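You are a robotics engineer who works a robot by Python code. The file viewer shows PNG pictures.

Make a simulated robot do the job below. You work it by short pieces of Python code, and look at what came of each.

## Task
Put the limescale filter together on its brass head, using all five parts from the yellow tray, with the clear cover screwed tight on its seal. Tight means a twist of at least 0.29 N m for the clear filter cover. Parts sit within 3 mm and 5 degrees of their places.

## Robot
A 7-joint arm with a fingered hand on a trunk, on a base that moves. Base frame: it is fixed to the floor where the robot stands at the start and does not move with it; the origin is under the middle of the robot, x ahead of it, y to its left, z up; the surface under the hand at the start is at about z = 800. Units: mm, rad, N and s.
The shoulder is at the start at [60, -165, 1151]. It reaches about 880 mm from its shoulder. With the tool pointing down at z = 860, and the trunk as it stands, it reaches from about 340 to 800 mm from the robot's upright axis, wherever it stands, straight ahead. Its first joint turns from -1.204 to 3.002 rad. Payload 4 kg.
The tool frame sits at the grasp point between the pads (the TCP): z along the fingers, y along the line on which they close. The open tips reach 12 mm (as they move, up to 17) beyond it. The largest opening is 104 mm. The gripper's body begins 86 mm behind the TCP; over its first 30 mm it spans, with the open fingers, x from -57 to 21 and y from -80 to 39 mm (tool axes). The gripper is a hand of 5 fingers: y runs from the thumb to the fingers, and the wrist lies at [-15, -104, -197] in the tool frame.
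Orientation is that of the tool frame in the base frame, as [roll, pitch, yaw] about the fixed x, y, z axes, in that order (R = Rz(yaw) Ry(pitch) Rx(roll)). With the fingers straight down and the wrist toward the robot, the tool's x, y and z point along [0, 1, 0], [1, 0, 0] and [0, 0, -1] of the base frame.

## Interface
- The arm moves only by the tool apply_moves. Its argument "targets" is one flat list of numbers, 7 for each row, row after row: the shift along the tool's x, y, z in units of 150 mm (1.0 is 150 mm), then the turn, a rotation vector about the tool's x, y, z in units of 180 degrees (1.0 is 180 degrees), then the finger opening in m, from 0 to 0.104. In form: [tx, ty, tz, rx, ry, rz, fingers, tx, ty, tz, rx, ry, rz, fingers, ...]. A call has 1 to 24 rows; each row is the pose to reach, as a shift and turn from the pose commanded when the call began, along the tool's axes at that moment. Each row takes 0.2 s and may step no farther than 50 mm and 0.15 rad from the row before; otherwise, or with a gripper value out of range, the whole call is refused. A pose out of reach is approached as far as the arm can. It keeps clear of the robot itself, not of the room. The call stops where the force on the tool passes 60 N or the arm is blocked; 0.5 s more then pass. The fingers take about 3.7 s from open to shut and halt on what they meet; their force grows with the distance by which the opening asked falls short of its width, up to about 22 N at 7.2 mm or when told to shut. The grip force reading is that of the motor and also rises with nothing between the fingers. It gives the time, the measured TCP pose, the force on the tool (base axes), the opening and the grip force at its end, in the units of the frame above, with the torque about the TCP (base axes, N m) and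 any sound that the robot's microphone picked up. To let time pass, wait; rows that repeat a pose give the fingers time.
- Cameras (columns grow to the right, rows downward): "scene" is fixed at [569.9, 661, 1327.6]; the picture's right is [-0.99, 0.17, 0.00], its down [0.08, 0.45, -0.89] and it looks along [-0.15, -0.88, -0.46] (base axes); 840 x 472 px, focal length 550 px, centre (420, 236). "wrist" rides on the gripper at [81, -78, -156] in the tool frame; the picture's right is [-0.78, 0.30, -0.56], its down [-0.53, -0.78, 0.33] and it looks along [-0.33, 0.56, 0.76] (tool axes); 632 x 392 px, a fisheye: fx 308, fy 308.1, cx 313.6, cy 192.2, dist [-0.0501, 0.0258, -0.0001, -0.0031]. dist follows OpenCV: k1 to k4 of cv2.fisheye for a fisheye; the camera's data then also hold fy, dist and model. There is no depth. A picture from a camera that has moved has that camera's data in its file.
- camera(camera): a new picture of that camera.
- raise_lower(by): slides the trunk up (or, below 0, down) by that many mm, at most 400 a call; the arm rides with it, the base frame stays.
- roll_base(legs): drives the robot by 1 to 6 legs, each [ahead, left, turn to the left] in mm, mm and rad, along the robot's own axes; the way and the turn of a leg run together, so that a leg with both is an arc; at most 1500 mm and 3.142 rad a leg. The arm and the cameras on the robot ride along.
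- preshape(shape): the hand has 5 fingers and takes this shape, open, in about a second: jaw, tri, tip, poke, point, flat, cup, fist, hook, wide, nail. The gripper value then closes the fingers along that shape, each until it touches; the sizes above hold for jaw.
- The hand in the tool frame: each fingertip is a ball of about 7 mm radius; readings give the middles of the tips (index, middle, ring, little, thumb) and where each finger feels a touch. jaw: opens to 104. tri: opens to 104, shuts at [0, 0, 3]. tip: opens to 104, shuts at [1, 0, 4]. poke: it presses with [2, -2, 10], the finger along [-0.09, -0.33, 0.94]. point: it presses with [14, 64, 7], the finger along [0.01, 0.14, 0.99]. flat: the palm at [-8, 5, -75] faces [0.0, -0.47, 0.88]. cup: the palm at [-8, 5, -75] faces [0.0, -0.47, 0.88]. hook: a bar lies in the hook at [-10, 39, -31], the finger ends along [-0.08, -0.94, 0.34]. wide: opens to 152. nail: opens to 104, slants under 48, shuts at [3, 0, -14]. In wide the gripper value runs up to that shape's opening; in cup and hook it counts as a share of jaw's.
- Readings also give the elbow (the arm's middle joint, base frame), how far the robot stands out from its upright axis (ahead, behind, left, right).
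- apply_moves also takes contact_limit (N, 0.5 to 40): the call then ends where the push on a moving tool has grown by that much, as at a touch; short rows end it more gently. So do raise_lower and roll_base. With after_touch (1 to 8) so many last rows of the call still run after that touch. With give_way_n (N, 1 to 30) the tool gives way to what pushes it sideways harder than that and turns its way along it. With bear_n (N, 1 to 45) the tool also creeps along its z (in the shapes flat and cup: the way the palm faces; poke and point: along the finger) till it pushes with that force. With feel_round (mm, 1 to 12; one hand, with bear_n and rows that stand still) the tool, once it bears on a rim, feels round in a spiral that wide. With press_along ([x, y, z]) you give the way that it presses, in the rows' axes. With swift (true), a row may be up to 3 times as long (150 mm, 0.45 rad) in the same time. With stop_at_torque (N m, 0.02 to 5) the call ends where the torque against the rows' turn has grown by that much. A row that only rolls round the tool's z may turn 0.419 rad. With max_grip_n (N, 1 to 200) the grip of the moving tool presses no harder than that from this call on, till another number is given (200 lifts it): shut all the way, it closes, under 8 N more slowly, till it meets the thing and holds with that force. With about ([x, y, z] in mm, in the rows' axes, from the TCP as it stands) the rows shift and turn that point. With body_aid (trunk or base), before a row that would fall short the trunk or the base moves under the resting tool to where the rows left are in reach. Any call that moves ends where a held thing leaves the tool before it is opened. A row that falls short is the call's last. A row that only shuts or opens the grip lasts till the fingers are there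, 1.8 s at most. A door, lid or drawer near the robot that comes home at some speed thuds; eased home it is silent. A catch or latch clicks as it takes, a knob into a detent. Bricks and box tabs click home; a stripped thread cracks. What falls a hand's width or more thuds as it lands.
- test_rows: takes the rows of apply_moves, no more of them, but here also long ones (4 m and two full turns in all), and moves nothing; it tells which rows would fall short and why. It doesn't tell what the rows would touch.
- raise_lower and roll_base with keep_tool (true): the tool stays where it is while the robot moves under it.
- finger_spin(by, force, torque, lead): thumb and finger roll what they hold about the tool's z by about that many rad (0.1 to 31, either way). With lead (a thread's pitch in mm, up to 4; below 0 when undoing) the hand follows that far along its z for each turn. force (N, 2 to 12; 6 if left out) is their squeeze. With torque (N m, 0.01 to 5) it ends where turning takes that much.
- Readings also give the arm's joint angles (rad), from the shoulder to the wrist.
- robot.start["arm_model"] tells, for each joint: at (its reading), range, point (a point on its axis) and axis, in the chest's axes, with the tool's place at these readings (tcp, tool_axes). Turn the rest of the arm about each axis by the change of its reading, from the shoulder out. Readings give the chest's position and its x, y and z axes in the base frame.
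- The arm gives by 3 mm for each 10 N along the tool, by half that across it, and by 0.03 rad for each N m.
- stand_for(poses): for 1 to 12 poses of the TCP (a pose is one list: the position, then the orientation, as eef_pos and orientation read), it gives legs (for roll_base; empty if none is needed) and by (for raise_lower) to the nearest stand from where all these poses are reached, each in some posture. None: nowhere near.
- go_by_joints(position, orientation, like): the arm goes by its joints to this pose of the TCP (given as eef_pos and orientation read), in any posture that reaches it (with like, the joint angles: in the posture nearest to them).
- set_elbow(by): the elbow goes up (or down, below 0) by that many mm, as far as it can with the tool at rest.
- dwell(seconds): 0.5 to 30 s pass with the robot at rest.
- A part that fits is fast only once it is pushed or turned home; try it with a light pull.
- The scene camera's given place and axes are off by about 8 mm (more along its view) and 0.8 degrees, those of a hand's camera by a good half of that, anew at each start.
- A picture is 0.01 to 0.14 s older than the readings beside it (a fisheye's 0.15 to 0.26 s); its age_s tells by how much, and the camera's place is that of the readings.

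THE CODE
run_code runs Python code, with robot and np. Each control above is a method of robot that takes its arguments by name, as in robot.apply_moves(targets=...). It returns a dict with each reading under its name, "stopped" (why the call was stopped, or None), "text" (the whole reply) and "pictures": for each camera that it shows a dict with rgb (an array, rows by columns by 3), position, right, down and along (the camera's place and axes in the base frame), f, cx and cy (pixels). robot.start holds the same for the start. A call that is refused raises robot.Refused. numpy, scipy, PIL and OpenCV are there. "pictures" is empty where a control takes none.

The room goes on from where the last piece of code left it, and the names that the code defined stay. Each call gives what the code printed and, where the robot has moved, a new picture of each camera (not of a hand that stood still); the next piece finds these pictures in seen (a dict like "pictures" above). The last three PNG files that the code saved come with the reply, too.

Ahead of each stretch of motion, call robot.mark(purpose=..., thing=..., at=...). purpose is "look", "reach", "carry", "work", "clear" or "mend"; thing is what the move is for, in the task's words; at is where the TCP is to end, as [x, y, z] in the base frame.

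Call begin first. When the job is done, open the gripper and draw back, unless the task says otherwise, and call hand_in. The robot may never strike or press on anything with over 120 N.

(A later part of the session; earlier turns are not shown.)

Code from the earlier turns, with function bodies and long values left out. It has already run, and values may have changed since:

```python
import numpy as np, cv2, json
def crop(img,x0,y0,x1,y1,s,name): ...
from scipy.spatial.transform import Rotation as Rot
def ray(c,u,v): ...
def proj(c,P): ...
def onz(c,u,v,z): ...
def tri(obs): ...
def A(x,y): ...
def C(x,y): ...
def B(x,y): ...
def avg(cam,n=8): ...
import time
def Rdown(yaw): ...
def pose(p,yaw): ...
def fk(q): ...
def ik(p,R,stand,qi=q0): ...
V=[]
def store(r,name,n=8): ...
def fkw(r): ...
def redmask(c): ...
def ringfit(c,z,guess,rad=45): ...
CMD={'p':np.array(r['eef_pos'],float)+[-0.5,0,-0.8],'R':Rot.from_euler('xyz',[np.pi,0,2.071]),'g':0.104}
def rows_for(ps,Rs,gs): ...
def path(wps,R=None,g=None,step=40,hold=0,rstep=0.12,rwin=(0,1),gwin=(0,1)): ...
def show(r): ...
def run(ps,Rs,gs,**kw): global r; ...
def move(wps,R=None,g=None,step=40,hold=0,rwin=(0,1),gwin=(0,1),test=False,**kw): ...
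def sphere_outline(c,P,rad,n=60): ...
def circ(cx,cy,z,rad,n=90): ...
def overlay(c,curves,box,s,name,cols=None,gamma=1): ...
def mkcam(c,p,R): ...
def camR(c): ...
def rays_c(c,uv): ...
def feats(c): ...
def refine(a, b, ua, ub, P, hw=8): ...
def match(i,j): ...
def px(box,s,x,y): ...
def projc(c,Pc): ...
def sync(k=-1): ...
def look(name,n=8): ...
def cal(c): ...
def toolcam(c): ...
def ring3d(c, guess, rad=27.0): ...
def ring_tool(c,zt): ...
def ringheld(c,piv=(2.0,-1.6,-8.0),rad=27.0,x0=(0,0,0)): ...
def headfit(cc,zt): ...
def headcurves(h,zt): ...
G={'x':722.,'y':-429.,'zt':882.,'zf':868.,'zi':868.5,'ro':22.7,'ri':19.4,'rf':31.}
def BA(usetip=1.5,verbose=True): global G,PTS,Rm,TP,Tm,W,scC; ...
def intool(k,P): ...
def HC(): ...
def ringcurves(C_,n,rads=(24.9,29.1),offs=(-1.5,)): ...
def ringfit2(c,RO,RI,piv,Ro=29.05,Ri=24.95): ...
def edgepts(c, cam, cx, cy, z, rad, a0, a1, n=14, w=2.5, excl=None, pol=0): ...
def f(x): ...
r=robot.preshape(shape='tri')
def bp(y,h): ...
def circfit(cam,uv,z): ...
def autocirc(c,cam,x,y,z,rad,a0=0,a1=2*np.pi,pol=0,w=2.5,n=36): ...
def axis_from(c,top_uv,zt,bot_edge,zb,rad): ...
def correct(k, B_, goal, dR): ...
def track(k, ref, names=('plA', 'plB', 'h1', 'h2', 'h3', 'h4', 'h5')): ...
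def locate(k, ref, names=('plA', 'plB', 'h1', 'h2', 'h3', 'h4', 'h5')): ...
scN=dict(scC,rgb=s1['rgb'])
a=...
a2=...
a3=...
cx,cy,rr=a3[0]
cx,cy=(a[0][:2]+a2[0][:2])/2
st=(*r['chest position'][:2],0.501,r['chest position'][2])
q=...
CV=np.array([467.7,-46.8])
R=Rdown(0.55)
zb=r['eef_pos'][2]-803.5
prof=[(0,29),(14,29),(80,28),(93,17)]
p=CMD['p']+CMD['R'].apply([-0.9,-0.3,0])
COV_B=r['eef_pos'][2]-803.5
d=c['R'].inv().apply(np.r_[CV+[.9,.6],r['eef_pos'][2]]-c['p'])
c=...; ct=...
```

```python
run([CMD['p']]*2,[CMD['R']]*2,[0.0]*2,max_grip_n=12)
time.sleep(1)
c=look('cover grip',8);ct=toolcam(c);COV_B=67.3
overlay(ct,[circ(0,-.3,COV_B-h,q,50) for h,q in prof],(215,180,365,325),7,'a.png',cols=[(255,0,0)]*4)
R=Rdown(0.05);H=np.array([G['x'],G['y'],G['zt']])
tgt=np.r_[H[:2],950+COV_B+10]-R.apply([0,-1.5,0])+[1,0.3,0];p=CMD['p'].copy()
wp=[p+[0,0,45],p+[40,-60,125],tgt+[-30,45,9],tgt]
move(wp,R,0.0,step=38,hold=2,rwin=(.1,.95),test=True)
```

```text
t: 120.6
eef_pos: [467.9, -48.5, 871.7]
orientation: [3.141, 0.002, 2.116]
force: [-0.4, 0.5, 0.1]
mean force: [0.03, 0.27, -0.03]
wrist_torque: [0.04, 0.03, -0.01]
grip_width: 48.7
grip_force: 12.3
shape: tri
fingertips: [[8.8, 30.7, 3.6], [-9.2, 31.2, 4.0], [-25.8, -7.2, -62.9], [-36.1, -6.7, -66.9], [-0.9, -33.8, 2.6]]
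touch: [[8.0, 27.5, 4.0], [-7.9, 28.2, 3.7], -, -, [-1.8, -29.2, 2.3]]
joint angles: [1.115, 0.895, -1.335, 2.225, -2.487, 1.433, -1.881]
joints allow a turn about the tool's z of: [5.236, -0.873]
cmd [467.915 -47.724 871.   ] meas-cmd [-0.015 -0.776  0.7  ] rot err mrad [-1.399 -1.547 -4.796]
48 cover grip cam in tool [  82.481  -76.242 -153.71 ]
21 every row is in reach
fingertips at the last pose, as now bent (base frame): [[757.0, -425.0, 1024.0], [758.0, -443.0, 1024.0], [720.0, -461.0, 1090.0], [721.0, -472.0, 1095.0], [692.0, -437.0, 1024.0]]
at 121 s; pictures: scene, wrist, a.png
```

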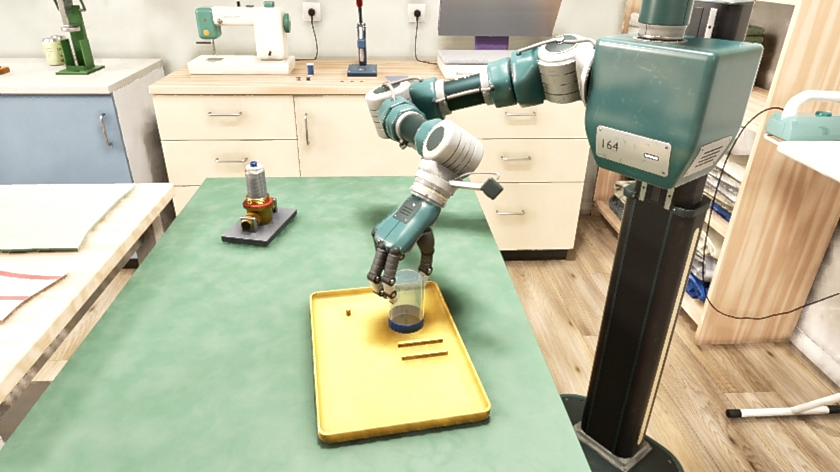

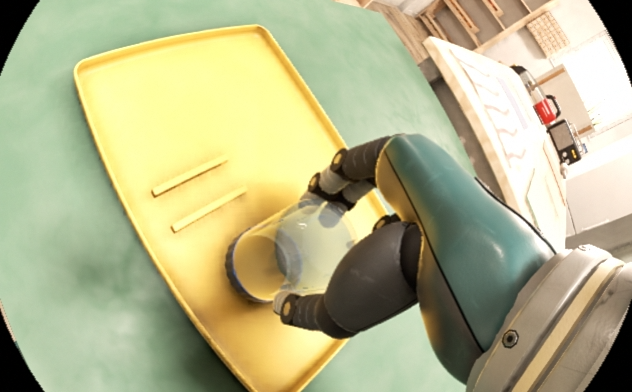

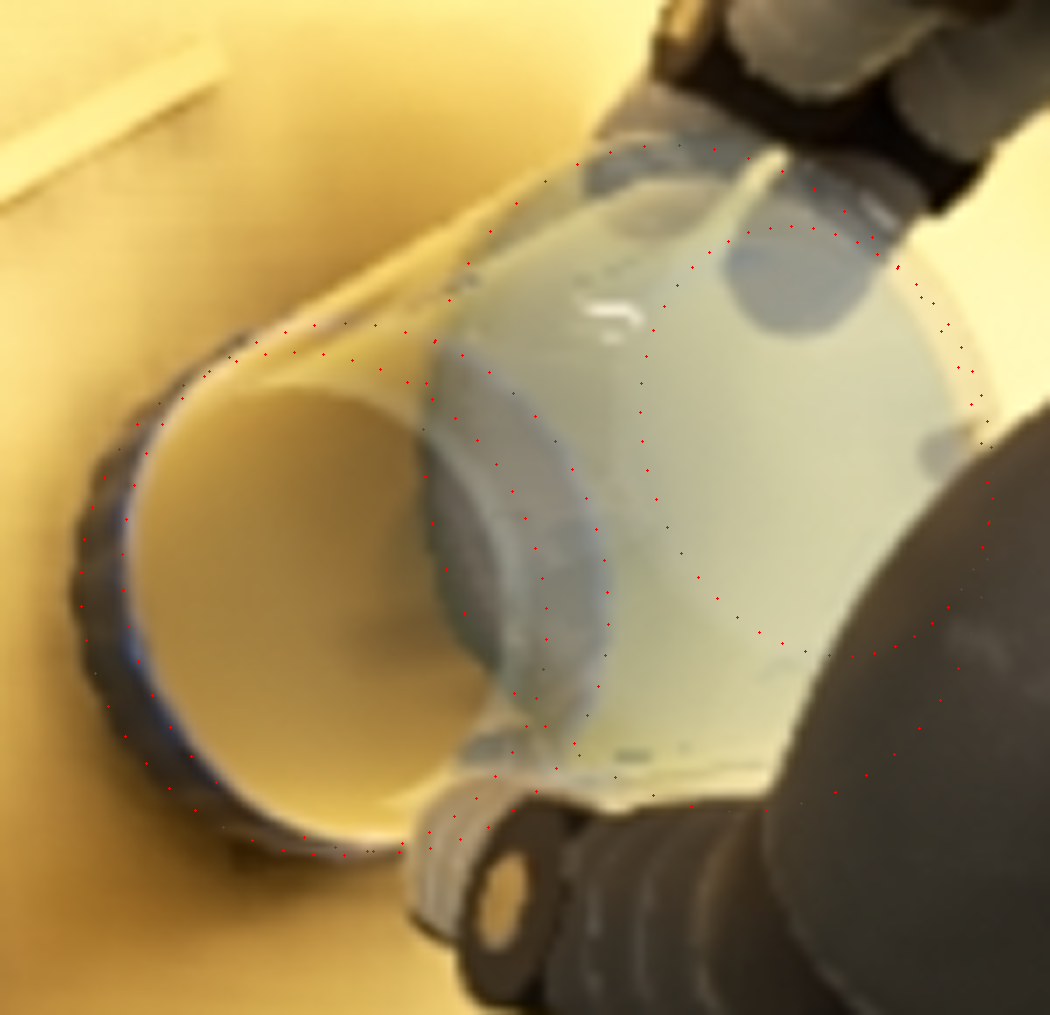

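```python
tgt=np.r_[H[:2],950+COV_B+10]+[0.5,0.3,0]
robot.mark(purpose='carry',thing='clear filter cover',at=[float(H[0]),float(H[1]),936])
wp=[p+[0,0,45],p+[40,-60,125],tgt+[-30,45,9],tgt]
move(wp,R,0.0,step=38,hold=2,rwin=(.1,.95))
c=look('cover head1',12);ct=toolcam(c);k=len(V)-1
locate(k,29)
overlay(ct,[circ(0,.6,COV_B-h,q,50) for h,q in prof],(200,185,360,325),7,'a.png',cols=[(255,0,0)]*4)
s1=avg('scene',6)
overlay(dict(scC,rgb=s1['rgb']),[TP[k][0]+TP[k][1].apply(circ(0,.6,COV_B-h,q,30)) for h,q in prof]+[circ(*H[:2],932,19.4,30)],(215,100,290,190),11,'b.png',gamma=1.3,cols=[(255,0,0)]*5)
```

```text
t: 125.1
eef_pos: [724.3, -433.1, 1025.2]
orientation: [3.141, -0.001, 1.622]
force: [-1.0, -0.4, -0.5]
mean force: [0.19, -0.46, -0.56]
wrist_torque: [-0.04, -0.03, -0.01]
grip_width: 48.7
grip_force: 11.6
shape: tri
fingertips: [[8.8, 30.7, 3.6], [-9.2, 31.2, 4.0], [-25.2, -4.3, -66.0], [-36.8, -6.4, -71.6], [-0.9, -33.8, 2.6]]
touch: [[7.8, 26.4, 3.8], [-6.7, 27.0, 3.2], -, -, [-1.1, -28.9, 2.7]]
joint angles: [1.248, 1.482, -0.986, 1.489, -1.899, 1.241, -2.693]
joints allow a turn about the tool's z of: [2.269, -0.175]
cmd [ 724.069 -435.159 1027.3  ] meas-cmd [ 0.231  2.059 -2.1  ] rot err mrad [ 1.029 -0.541  1.203]
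49 cover head1 cam in tool [  81.629  -79.341 -156.865]
tracked ['plB', 'h1', 'h2']
locate [ 0.107 -0.262  0.879 -0.666  0.437 -0.819]
at 125 s; pictures: scene, wrist, a.png, b.png
```

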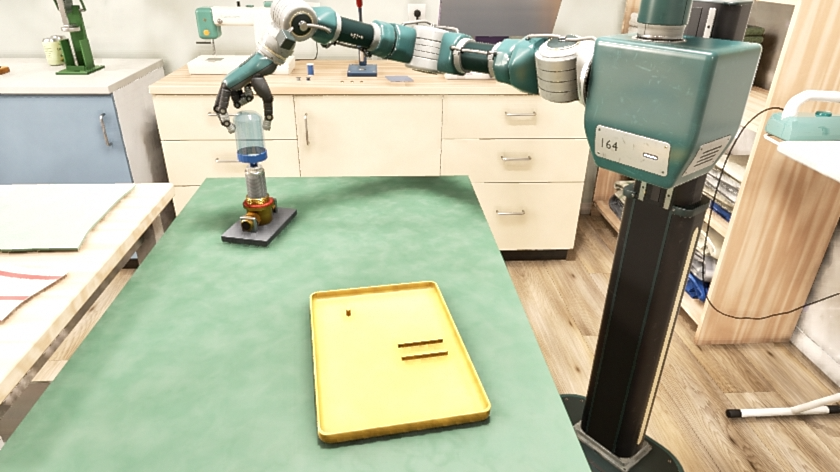

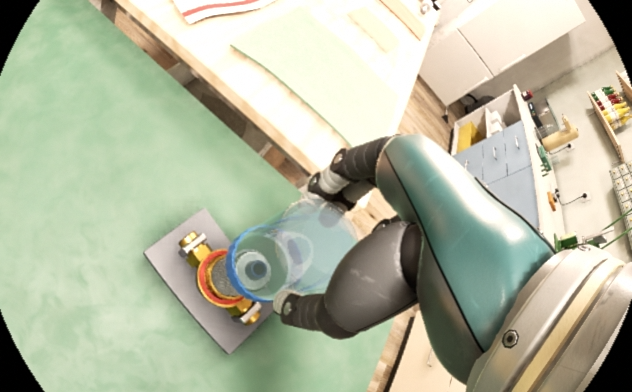

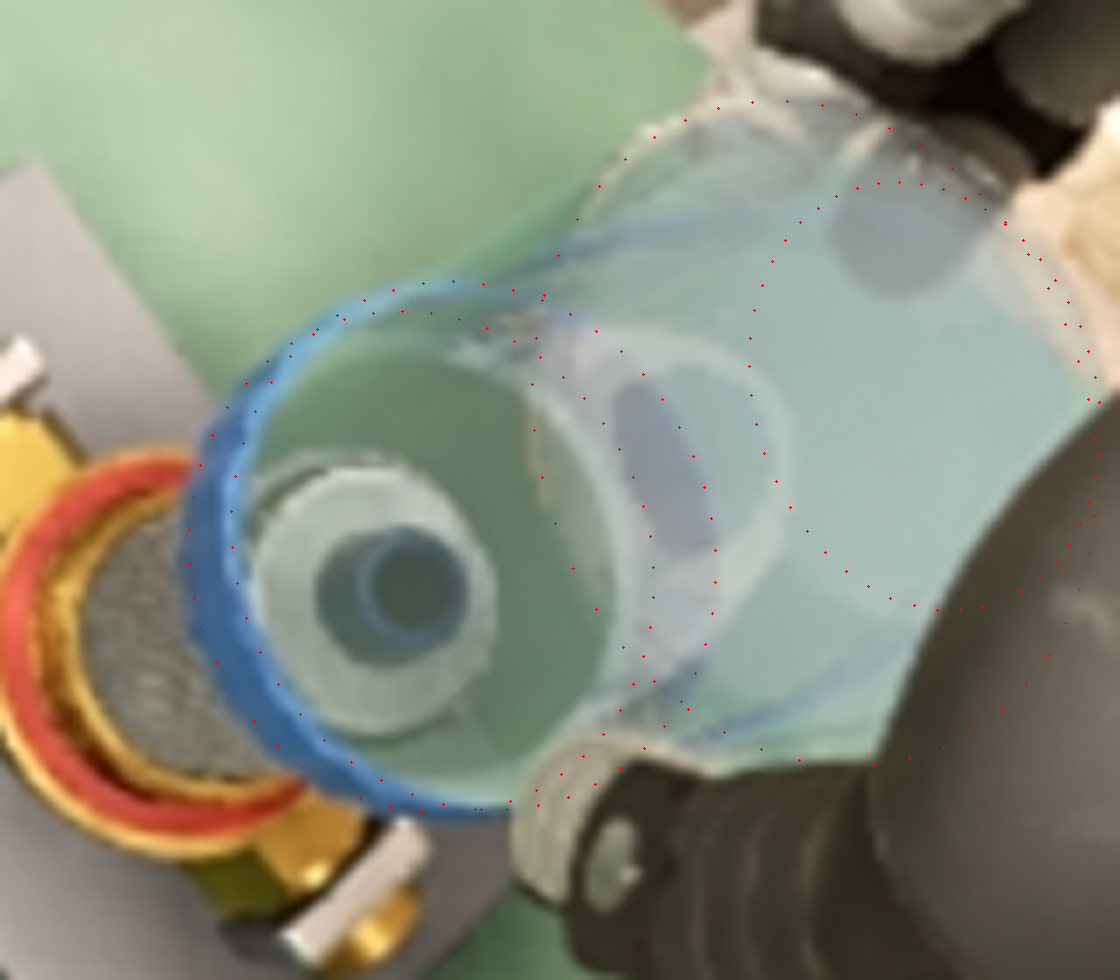

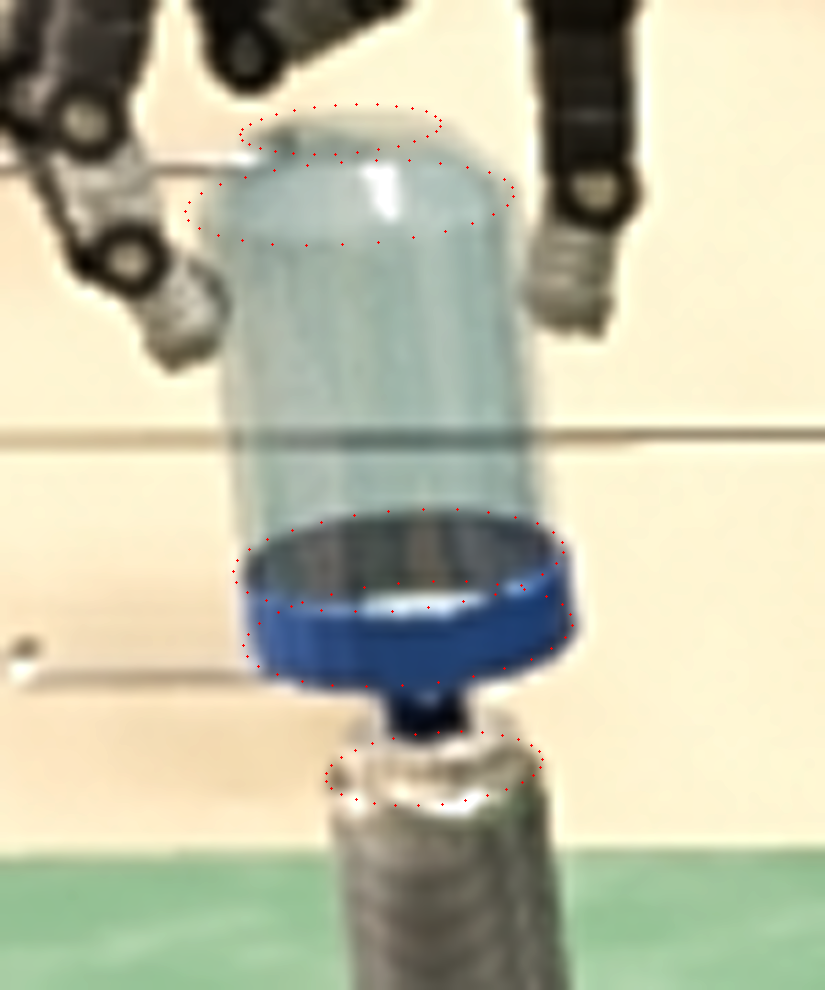

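```python
B_=np.array([0.1,0.3,COV_B]);A_=np.array([0,0.3,COV_B-80])
Aw,Bw=[TP[k][0]+TP[k][1].apply(q) for q in (A_,B_)];print(Aw,Bw,Bw-H)
pn,Rn=correct(k,B_,H+[0,0,4],Rot.identity())
mid=pn.copy();mid[2]=CMD['p'][2]-18
move([mid,pn],Rn,step=16,hold=2)
c=look('cover head2',12);ct=toolcam(c);k=len(V)-1
locate(k,29)
Aw,Bw=[TP[k][0]+TP[k][1].apply(q) for q in (A_,B_)];print(Aw,Bw,Bw-H)
overlay(W[k],HC()[:3]+[TP[k][0]+TP[k][1].apply(circ(*B_[:2],COV_B-h,q,50)) for h,q in [(0,29.5),(14,29.5)]],(205,205,325,320),9,'a.png',cols=[(0,255,255)]*3+[(255,0,0)]*4)
s1=avg('scene',6)
overlay(dict(scC,rgb=s1['rgb']),[],(220,135,295,225),11,'b.png',gamma=1.2)
```

```text
[ 724.133 -433.201 1039.232] [ 724.153 -432.939  959.233] [ 0.584  2.52  83.228]
t: 127.3
eef_pos: [724.0, -437.7, 948.3]
orientation: [3.139, -0.001, 1.622]
force: [-0.1, -0.1, -1.0]
mean force: [0.33, 0.0, -0.74]
wrist_torque: [-0.01, -0.02, 0.0]
grip_width: 48.7
grip_force: 12.2
shape: tri
fingertips: [[8.8, 30.7, 3.6], [-9.2, 31.2, 4.0], [-25.2, -4.3, -66.0], [-36.8, -6.4, -71.6], [-0.9, -33.8, 2.6]]
touch: [[8.2, 27.1, 4.1], [-7.0, 27.5, 4.5], -, -, [-0.4, -29.6, 2.8]]
joint angles: [1.098, 1.522, -1.075, 1.513, -1.901, 1.011, -2.623]
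joints allow a turn about the tool's z of: [2.443, -0.175]
cmd [ 723.485 -437.679  948.072] meas-cmd [ 0.515 -0.021  0.228] rot err mrad [ 1.13  -2.539  1.202]
50 cover head2 cam in tool [  82.337  -79.197 -155.024]
tracked ['plB', 'h2']
locate [-0.149 -0.973  0.693  0.672  0.24  -1.185]
[ 723.584 -438.175  961.213] [ 723.625 -437.938  881.213] [ 0.057 -2.478  5.208]
at 127 s; pictures: scene, wrist, a.png, b.png
```

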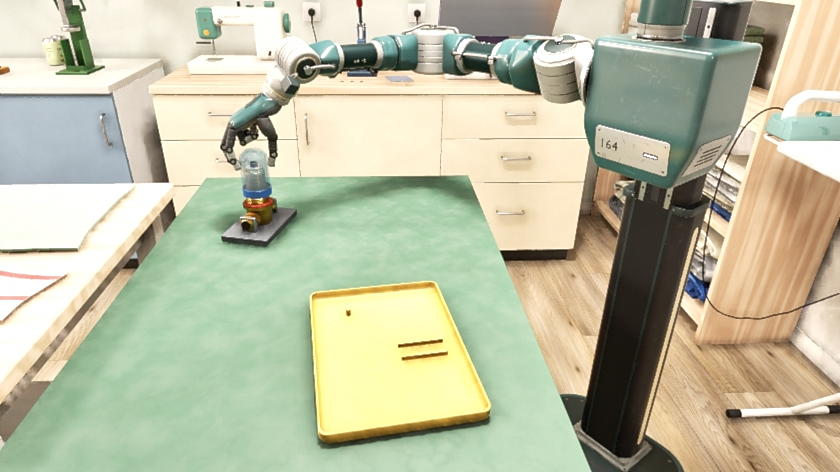

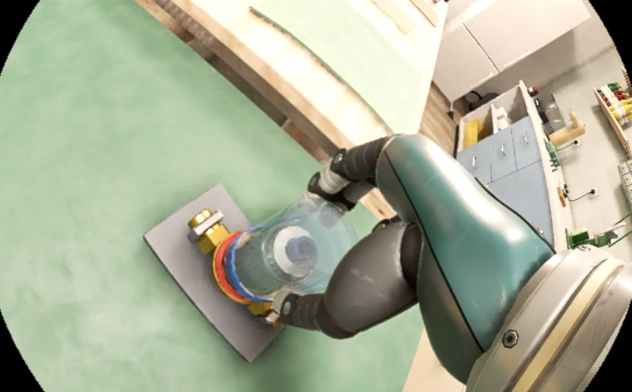

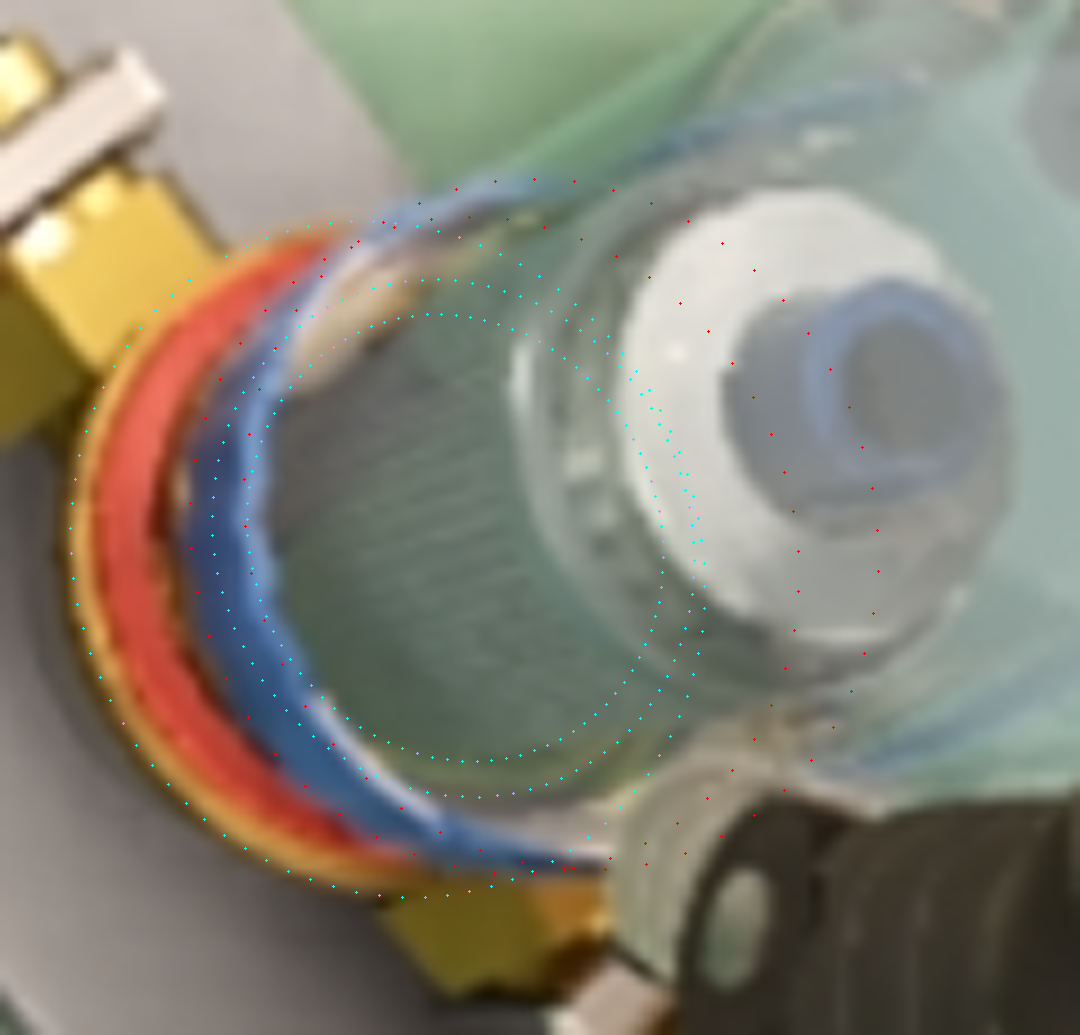

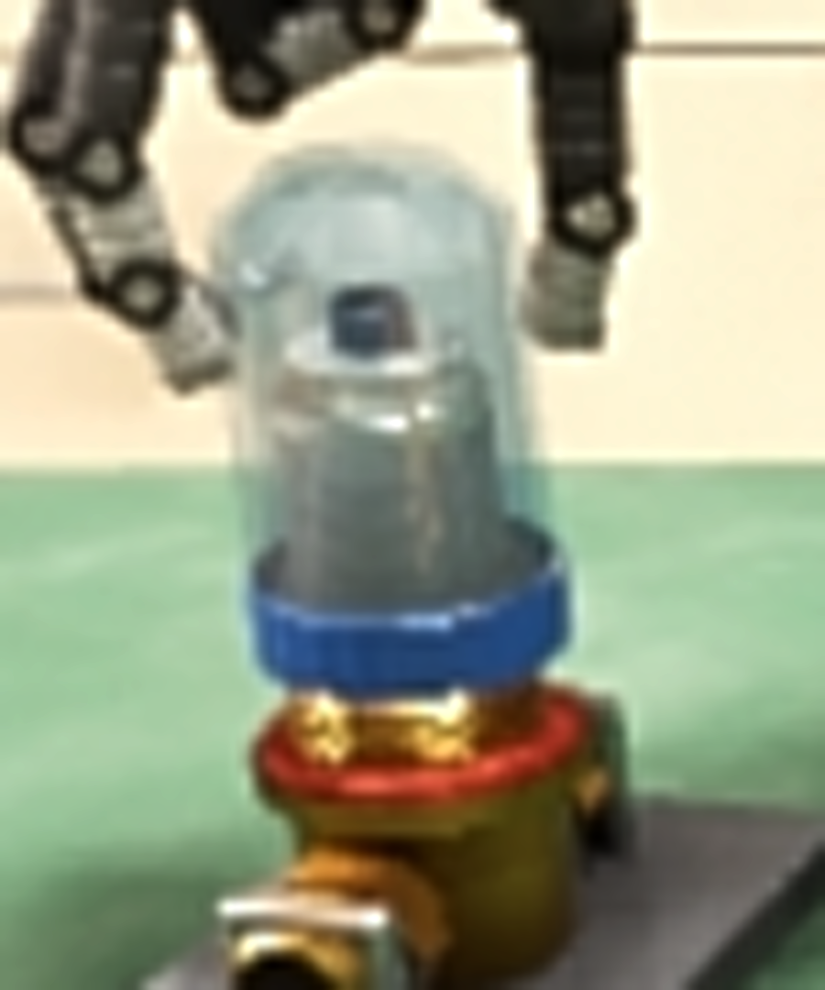

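```python
p=CMD['p']+[0,2.3,0]
zs=[0.7,2,4,6,8,10,12,14,16,18]
run([p-[0,0,z] for z in zs],[CMD['R']]*len(zs),[0.0]*len(zs),contact_limit=3)
c=look('cover set',12);k=len(V)-1;locate(k,50,('plB','h2'))
Aw,Bw=[TP[k][0]+TP[k][1].apply(q) for q in (A_,B_)];print(Aw,Bw,Bw-H)
overlay(W[k],HC()[2:3]+[TP[k][0]+TP[k][1].apply(circ(*B_[:2],COV_B-h,q,50)) for h,q in [(0,29.5),(14,29.5),(80,28)]],(205,185,360,320),7,'a.png',cols=[(0,255,255)]+[(255,0,0)]*4)
s1=avg('scene',6)
overlay(dict(scC,rgb=s1['rgb']),[],(220,135,295,225),11,'b.png',gamma=1.2)
```

```text
t: 129.2
eef_pos: [724.4, -435.9, 941.4]
orientation: [3.139, -0.001, 1.622]
force: [2.0, -1.5, 1.1]
wrist_torque: [-0.02, 0.03, -0.01]
grip_width: 48.8
grip_force: 11.8
shape: tri
fingertips: [[8.8, 30.7, 3.6], [-9.2, 31.2, 4.0], [-25.2, -4.3, -66.0], [-36.8, -6.4, -71.6], [-0.9, -33.8, 2.6]]
touch: [[8.0, 27.0, 3.4], [-6.6, 26.7, 3.5], -, -, [0.4, -27.7, 2.6]]
joint angles: [1.086, 1.517, -1.08, 1.511, -1.909, 0.997, -2.613]
joints allow a turn about the tool's z of: [2.443, -0.175]
stopped in row 7: the force on the tool changed by as much as was asked; the commanded pose now lies on the row's line, as far along as the tool got
cmd [ 724.4 -435.9  941.4] meas-cmd [0. 0. 0.] rot err mrad [ 1.13  -2.539  1.202]
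51 cover set cam in tool [  81.592  -78.331 -156.122]
tracked ['plB', 'h2']
locate [-0.572 -0.461  0.465  0.113  0.054 -0.639]
[ 723.944 -436.249  954.619] [ 723.976 -436.049  874.62 ] [ 0.408 -0.59  -1.385]
at 129 s; pictures: scene, wrist, a.png, b.png
```

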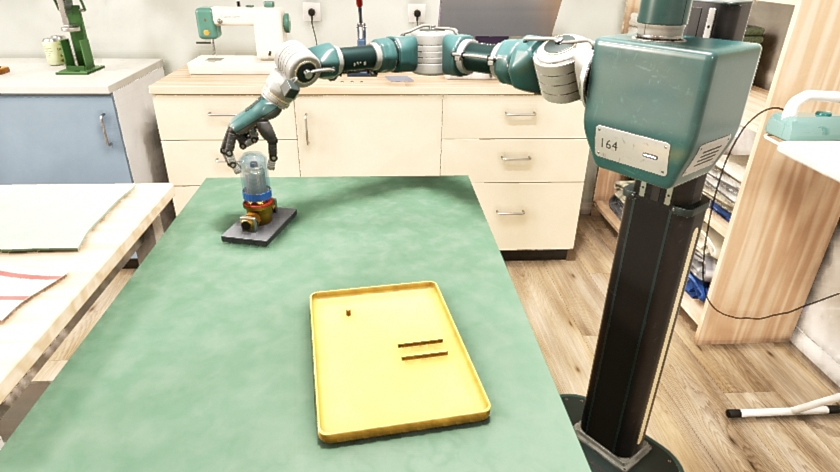

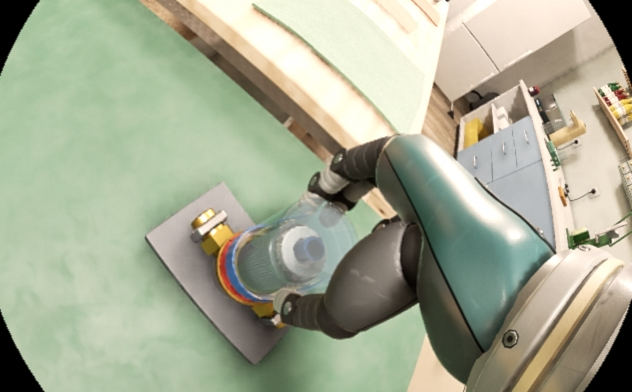

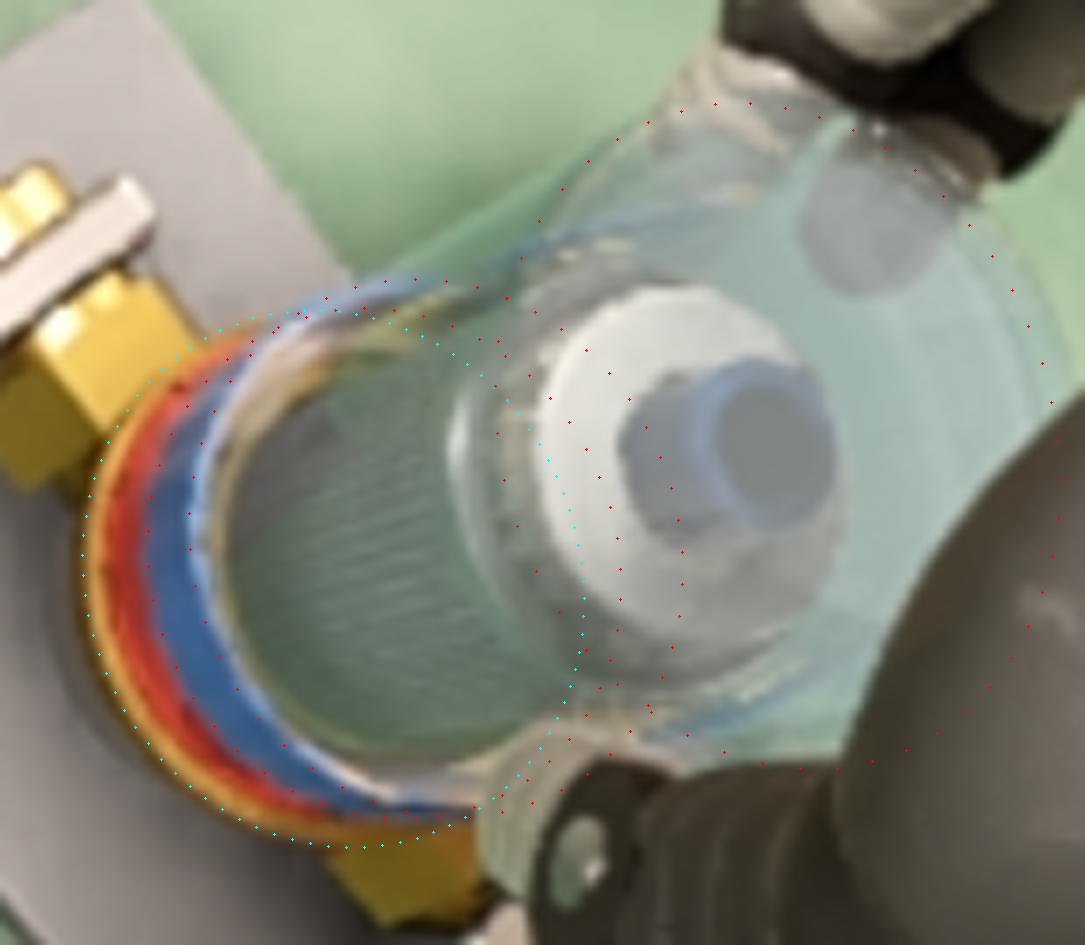

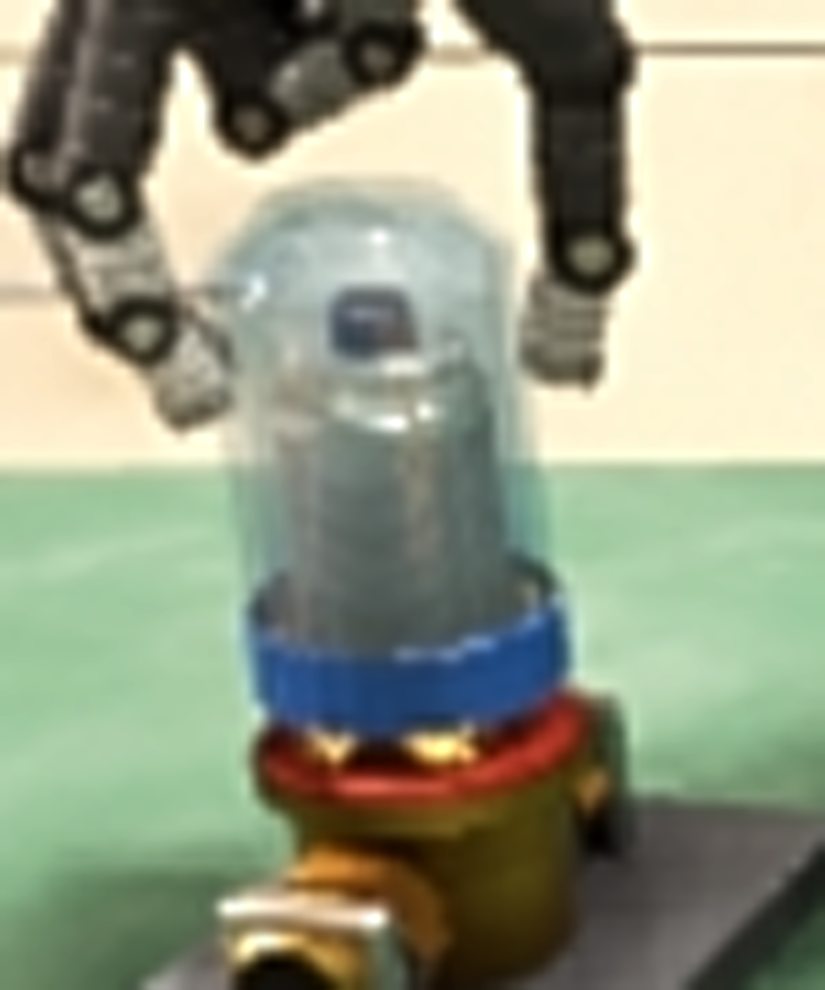

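```python
robot.mark(purpose='work',thing='clear filter cover',at=[float(H[0]),float(H[1]),932])
p=CMD['p'].copy()
run([p]*4,[CMD['R']]*4,[0.0]*4,bear_n=5)
c=look('cover bear',12);k=len(V)-1;locate(k,50,('plB','h2'))
Aw,Bw=[TP[k][0]+TP[k][1].apply(q) for q in (A_,B_)];print(Aw,Bw,Bw-H)
overlay(W[k],HC()[2:3]+[circ(*H[:2],Bw[2]+h,q,50) for h,q in [(0,29.5),(14,29.5),(80,28)]],(205,185,360,320),7,'a.png',cols=[(0,255,255)]+[(255,0,0)]*4)
s1=avg('scene',6)
overlay(dict(scC,rgb=s1['rgb']),[circ(*H[:2],Bw[2]+h,q,30) for h,q in [(0,29.5),(14,29.5),(80,28)]],(220,135,295,225),11,'b.png',gamma=1.2,cols=[(255,0,0)]*4)
```

```text
t: 130.1
eef_pos: [724.4, -435.7, 941.1]
orientation: [3.138, -0.003, 1.625]
force: [0.6, -2.7, 3.6]
mean force: [1.47, -2.73, 2.3]
wrist_torque: [0.01, 0.02, -0.01]
grip_width: 49.0
grip_force: 11.9
shape: tri
fingertips: [[8.8, 30.7, 3.6], [-8.6, 31.4, 4.9], [-25.2, -4.3, -66.0], [-36.8, -6.4, -71.6], [-0.9, -33.8, 2.6]]
touch: [[7.3, 27.4, 3.7], [-6.3, 27.0, 3.8], -, -, [-1.5, -28.7, 2.9]]
joint angles: [1.084, 1.515, -1.08, 1.511, -1.911, 0.993, -2.609]
joints allow a turn about the tool's z of: [2.443, -0.175]
cmd [ 724.4 -435.7  941.1] meas-cmd [0. 0. 0.] rot err mrad [ 3.183 -3.432  4.198]
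52 cover bear cam in tool [  82.151  -78.13  -155.936]
tracked ['plB', 'h2']
locate [-0.591 -0.577  0.52  -0.03  -0.947  0.97 ]
[ 723.957 -436.027  954.335] [ 724.112 -435.814  874.336] [ 0.543 -0.355 -1.669]
at 130 s; pictures: scene, wrist, a.png, b.png
```

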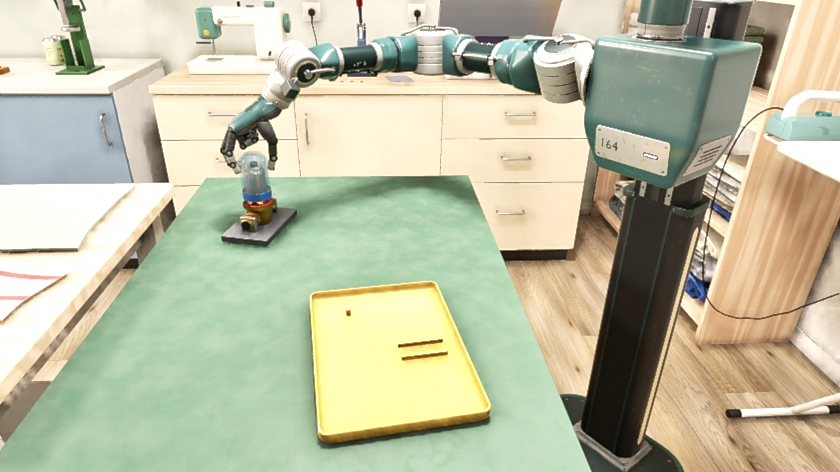

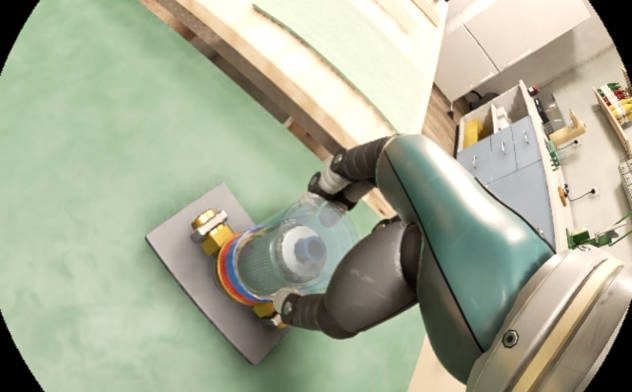

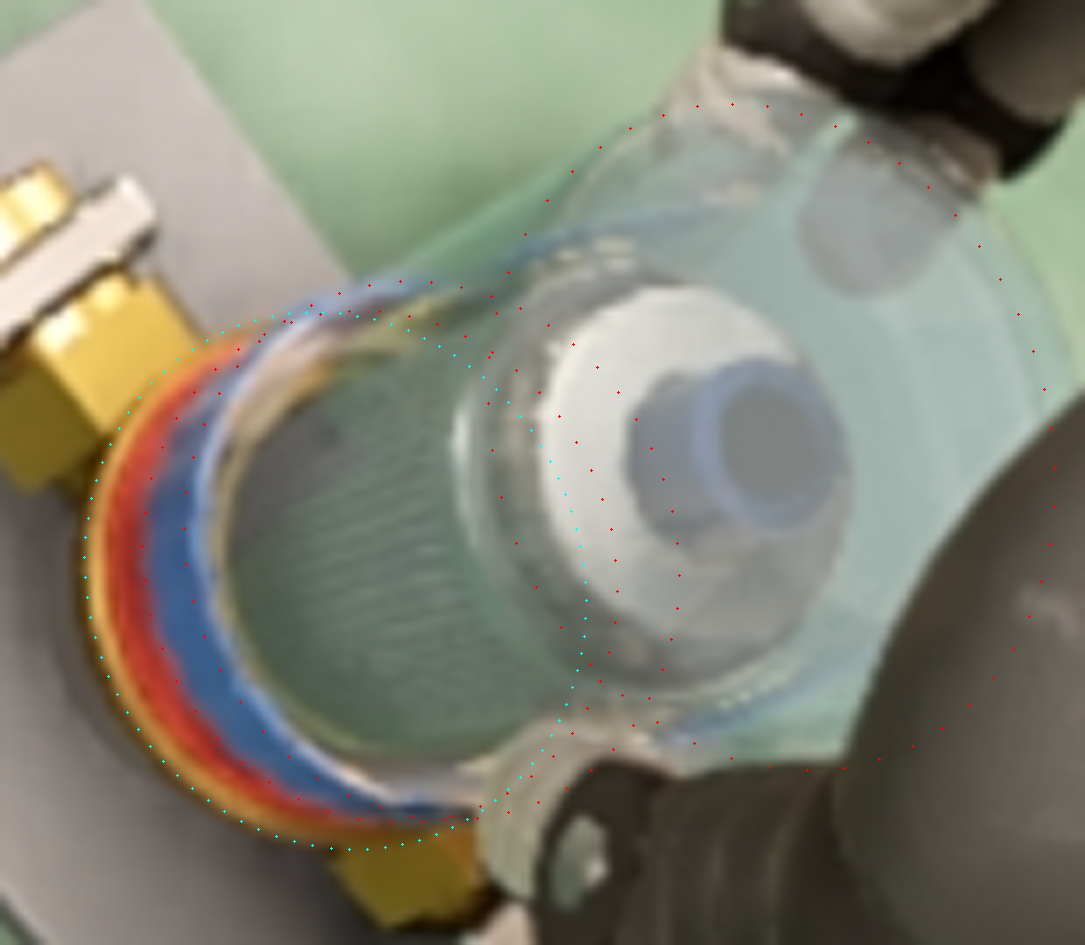

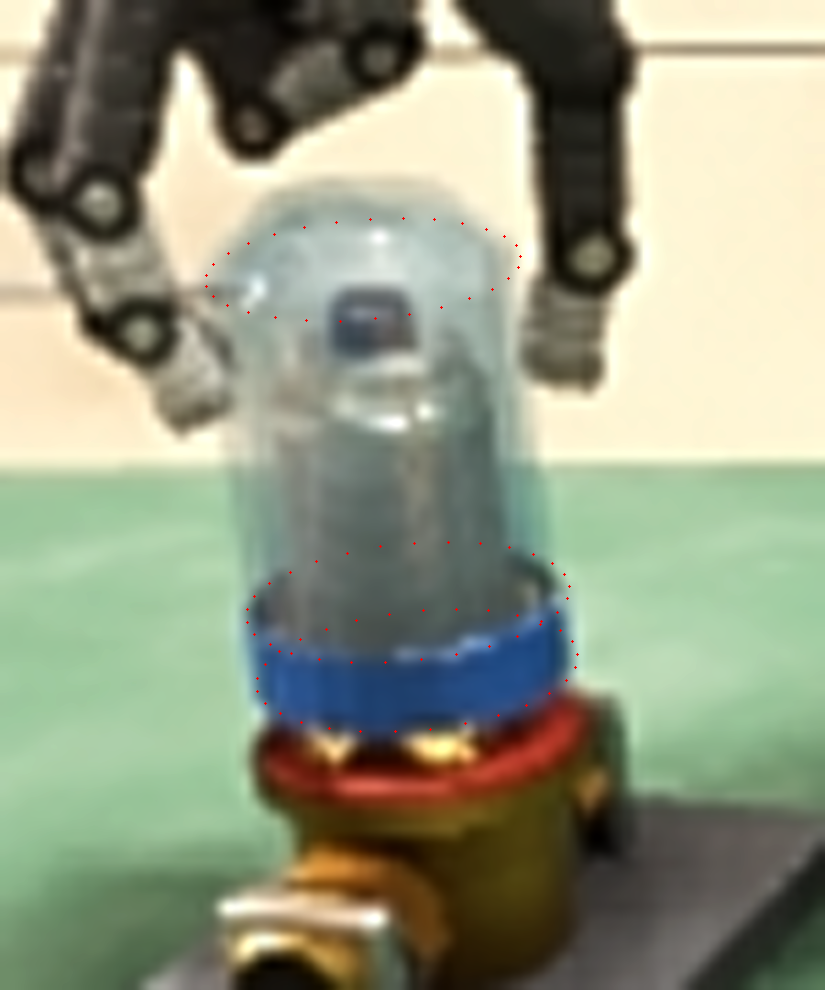

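```python
def turnrows(p,y0,y1,step,g,dz=0):
    n=int(np.ceil(abs(y1-y0)/step));t=np.arange(1,n+1)/n
    R0=CMD['R']
    return [np.array(p)+[0,0,dz*a] for a in t],[Rot.from_euler('z',(y1-y0)*a)*R0 for a in t],[g]*n
p=CMD['p']+[0.3,-0.8,0]
Pn=turnrows(p,0.05,-2.0,0.14,0.0)
print(robot.test_rows(targets=rows_for(*Pn))['text'])
run(*Pn,bear_n=3,stop_at_torque=0.15)
c=look('turn1',8)
s1=avg('scene',6)
overlay(dict(scC,rgb=s1['rgb']),[],(220,135,295,225),11,'b.png',gamma=1.2)
```

```text
every row is in reach
fingertips at the last pose, as now bent (base frame): [[720.0, -468.0, 935.0], [703.0, -462.0, 935.0], [703.0, -422.0, 1005.0], [693.0, -415.0, 1010.0], [738.0, -405.0, 936.0]]
t: 133.5
eef_pos: [722.8, -434.9, 941.1]
orientation: [3.14, -0.004, -0.425]
force: [-4.2, 1.0, 1.8]
wrist_torque: [0.03, 0.03, 0.06]
grip_width: 48.4
grip_force: 11.6
shape: tri
fingertips: [[8.5, 31.8, 4.3], [-8.6, 31.4, 4.9], [-25.2, -4.3, -66.0], [-36.8, -6.4, -71.6], [-0.3, -33.3, 2.4]]
touch: [[8.4, 26.7, 4.6], [-7.1, 26.5, 4.5], -, -, [-1.4, -28.2, 3.0]]
joint angles: [1.494, 0.946, -1.438, 0.843, -2.138, 2.042, -0.874]
joints allow a turn about the tool's z of: [0.349, -2.269]
cmd [ 722.8 -434.9  941.1] meas-cmd [0. 0. 0.] rot err mrad [0. 0. 0.]
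53 turn1 cam in tool [  79.9    -77.783 -155.106]
at 134 s; pictures: scene, wrist, b.png
```

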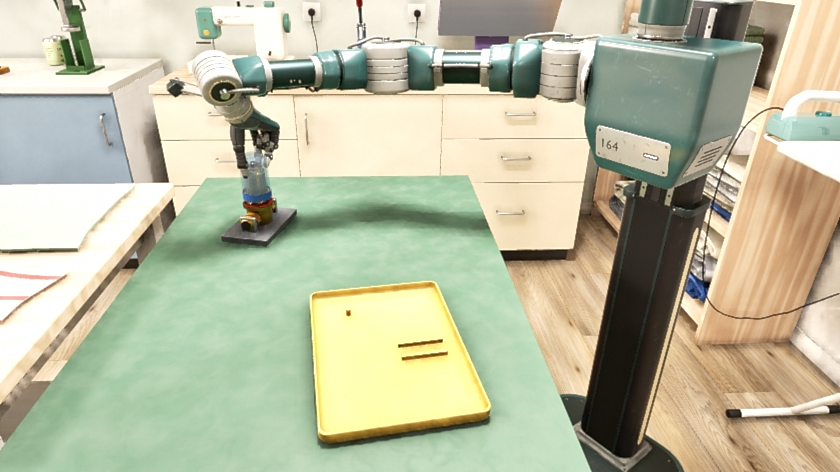

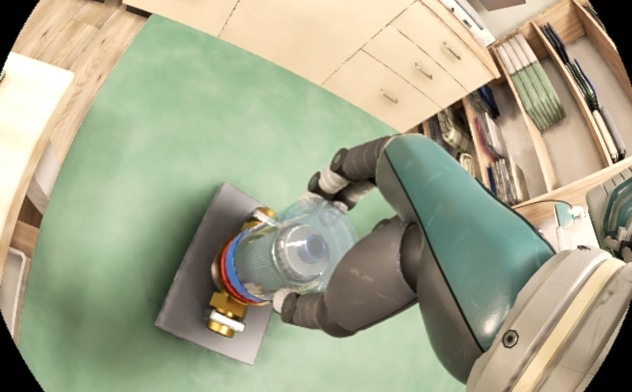

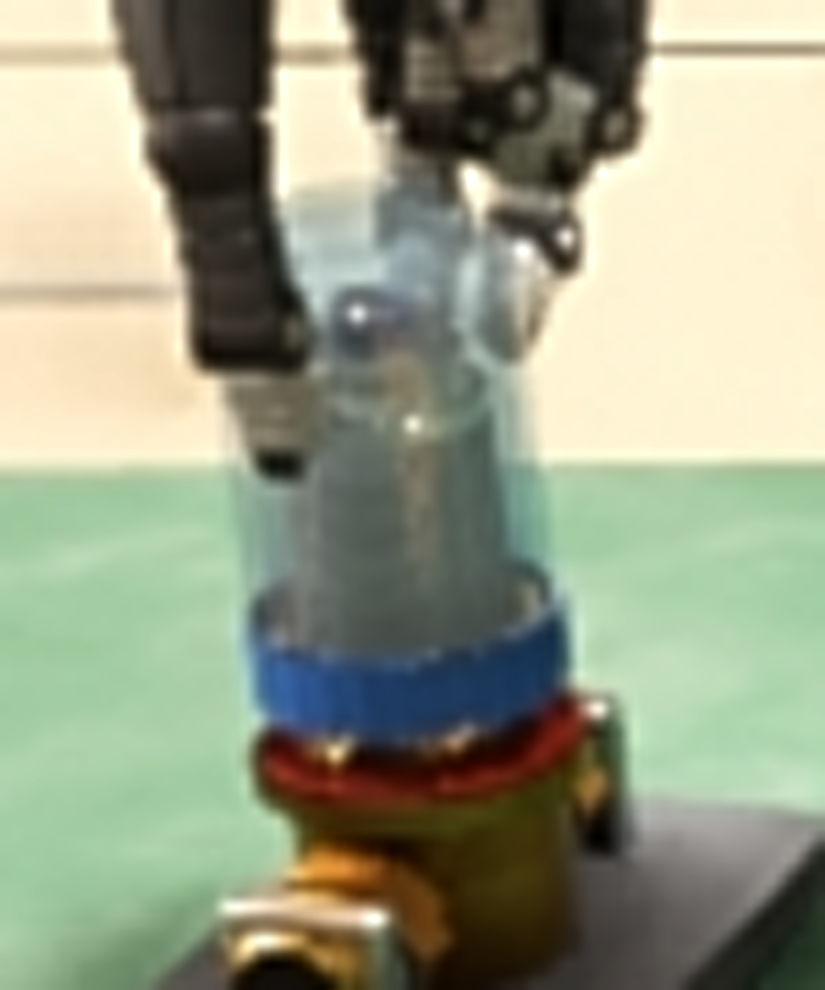

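```python
def collar(s):
    im=s['rgb'][185:212,238:277].astype(float);w=np.clip((im[...,2]-im[...,0]-25)/30,0,1)*(im[...,1]<150);w=w[:,12:27]
    return round(float((w.sum(1)@np.arange(185,212))/w.sum()),2),round(float(w.sum()/15),2)
print('collar',collar(s1))
def roll(angles,gs,**kw):
    global r
    t=[]
    for a,g in zip(angles,gs): t+=[0,0,0,0,0,float(a/np.pi),float(g)]
    r=robot.apply_moves(targets=t,**kw);show(r)
    CMD.update(p=np.array(r['eef_pos'],float),R=Rot.from_euler('xyz',r['orientation']),g=gs[-1]);return r
def yaw(): return r['orientation'][2]-np.pi/2
def ease(n):
    t=np.arange(1,n+1)/n;return 0.5*t+0.5*(3*t*t-2*t**3)
def regrip(y=0.05,grip=16):
    a=yaw()-y;n=int(np.ceil(abs(a)/0.24));A_=list(a*ease(n))
    roll([0]+A_+[a],[0.066]*(n+1)+[0.0],max_grip_n=grip)
TURN=2.05
regrip()
y0=yaw();n=15
roll(2.0*np.arange(1,n+1)/n,[0.0]*n,bear_n=3,stop_at_torque=0.15);TURN+=y0-yaw()
s1=avg('scene',6);print('collar',collar(s1),'turned',TURN)
overlay(dict(scC,rgb=s1['rgb']),[],(220,135,295,225),11,'b.png',gamma=1.2)
```

```text
collar (197.52, 6.23)
t: 139.3
eef_pos: [723.5, -437.3, 939.9]
orientation: [3.137, 0.0, 1.617]
force: [1.9, -0.6, 0.2]
wrist_torque: [-0.02, -0.03, 0.02]
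grip_width: 48.4
grip_force: 16.1
shape: tri
fingertips: [[8.4, 31.2, 3.7], [-9.2, 29.7, 3.6], [-25.5, -6.9, -59.8], [-35.9, -7.6, -66.3], [-0.1, -33.6, 3.3]]
touch: [[7.5, 26.9, 4.2], [-7.8, 25.7, 3.6], -, -, [1.2, -29.4, 2.3]]
joint angles: [1.438, 1.524, -1.459, 1.515, -1.904, 0.972, -2.59]
joints allow a turn about the tool's z of: [2.443, -0.175]
t: 142.7
eef_pos: [723.8, -437.3, 939.7]
orientation: [3.141, -0.002, -0.384]
force: [-4.4, 0.4, 1.7]
wrist_torque: [-0.11, 0.06, 0.05]
grip_width: 47.9
grip_force: 15.4
shape: tri
fingertips: [[7.6, 30.0, 4.5], [-9.2, 29.6, 4.0], [-25.1, -4.1, -65.6], [-36.9, -5.8, -70.0], [-2.2, -35.2, 2.8]]
touch: [[7.2, 26.3, 4.0], [-8.8, 25.2, 3.5], -, -, [-1.3, -29.5, 3.5]]
joint angles: [1.449, 0.96, -1.36, 0.876, -2.197, 2.044, -0.909]
joints allow a turn about the tool's z of: [0.349, -2.094]
collar (198.13, 6.76) turned 4.051
at 143 s; pictures: scene, wrist, b.png
```

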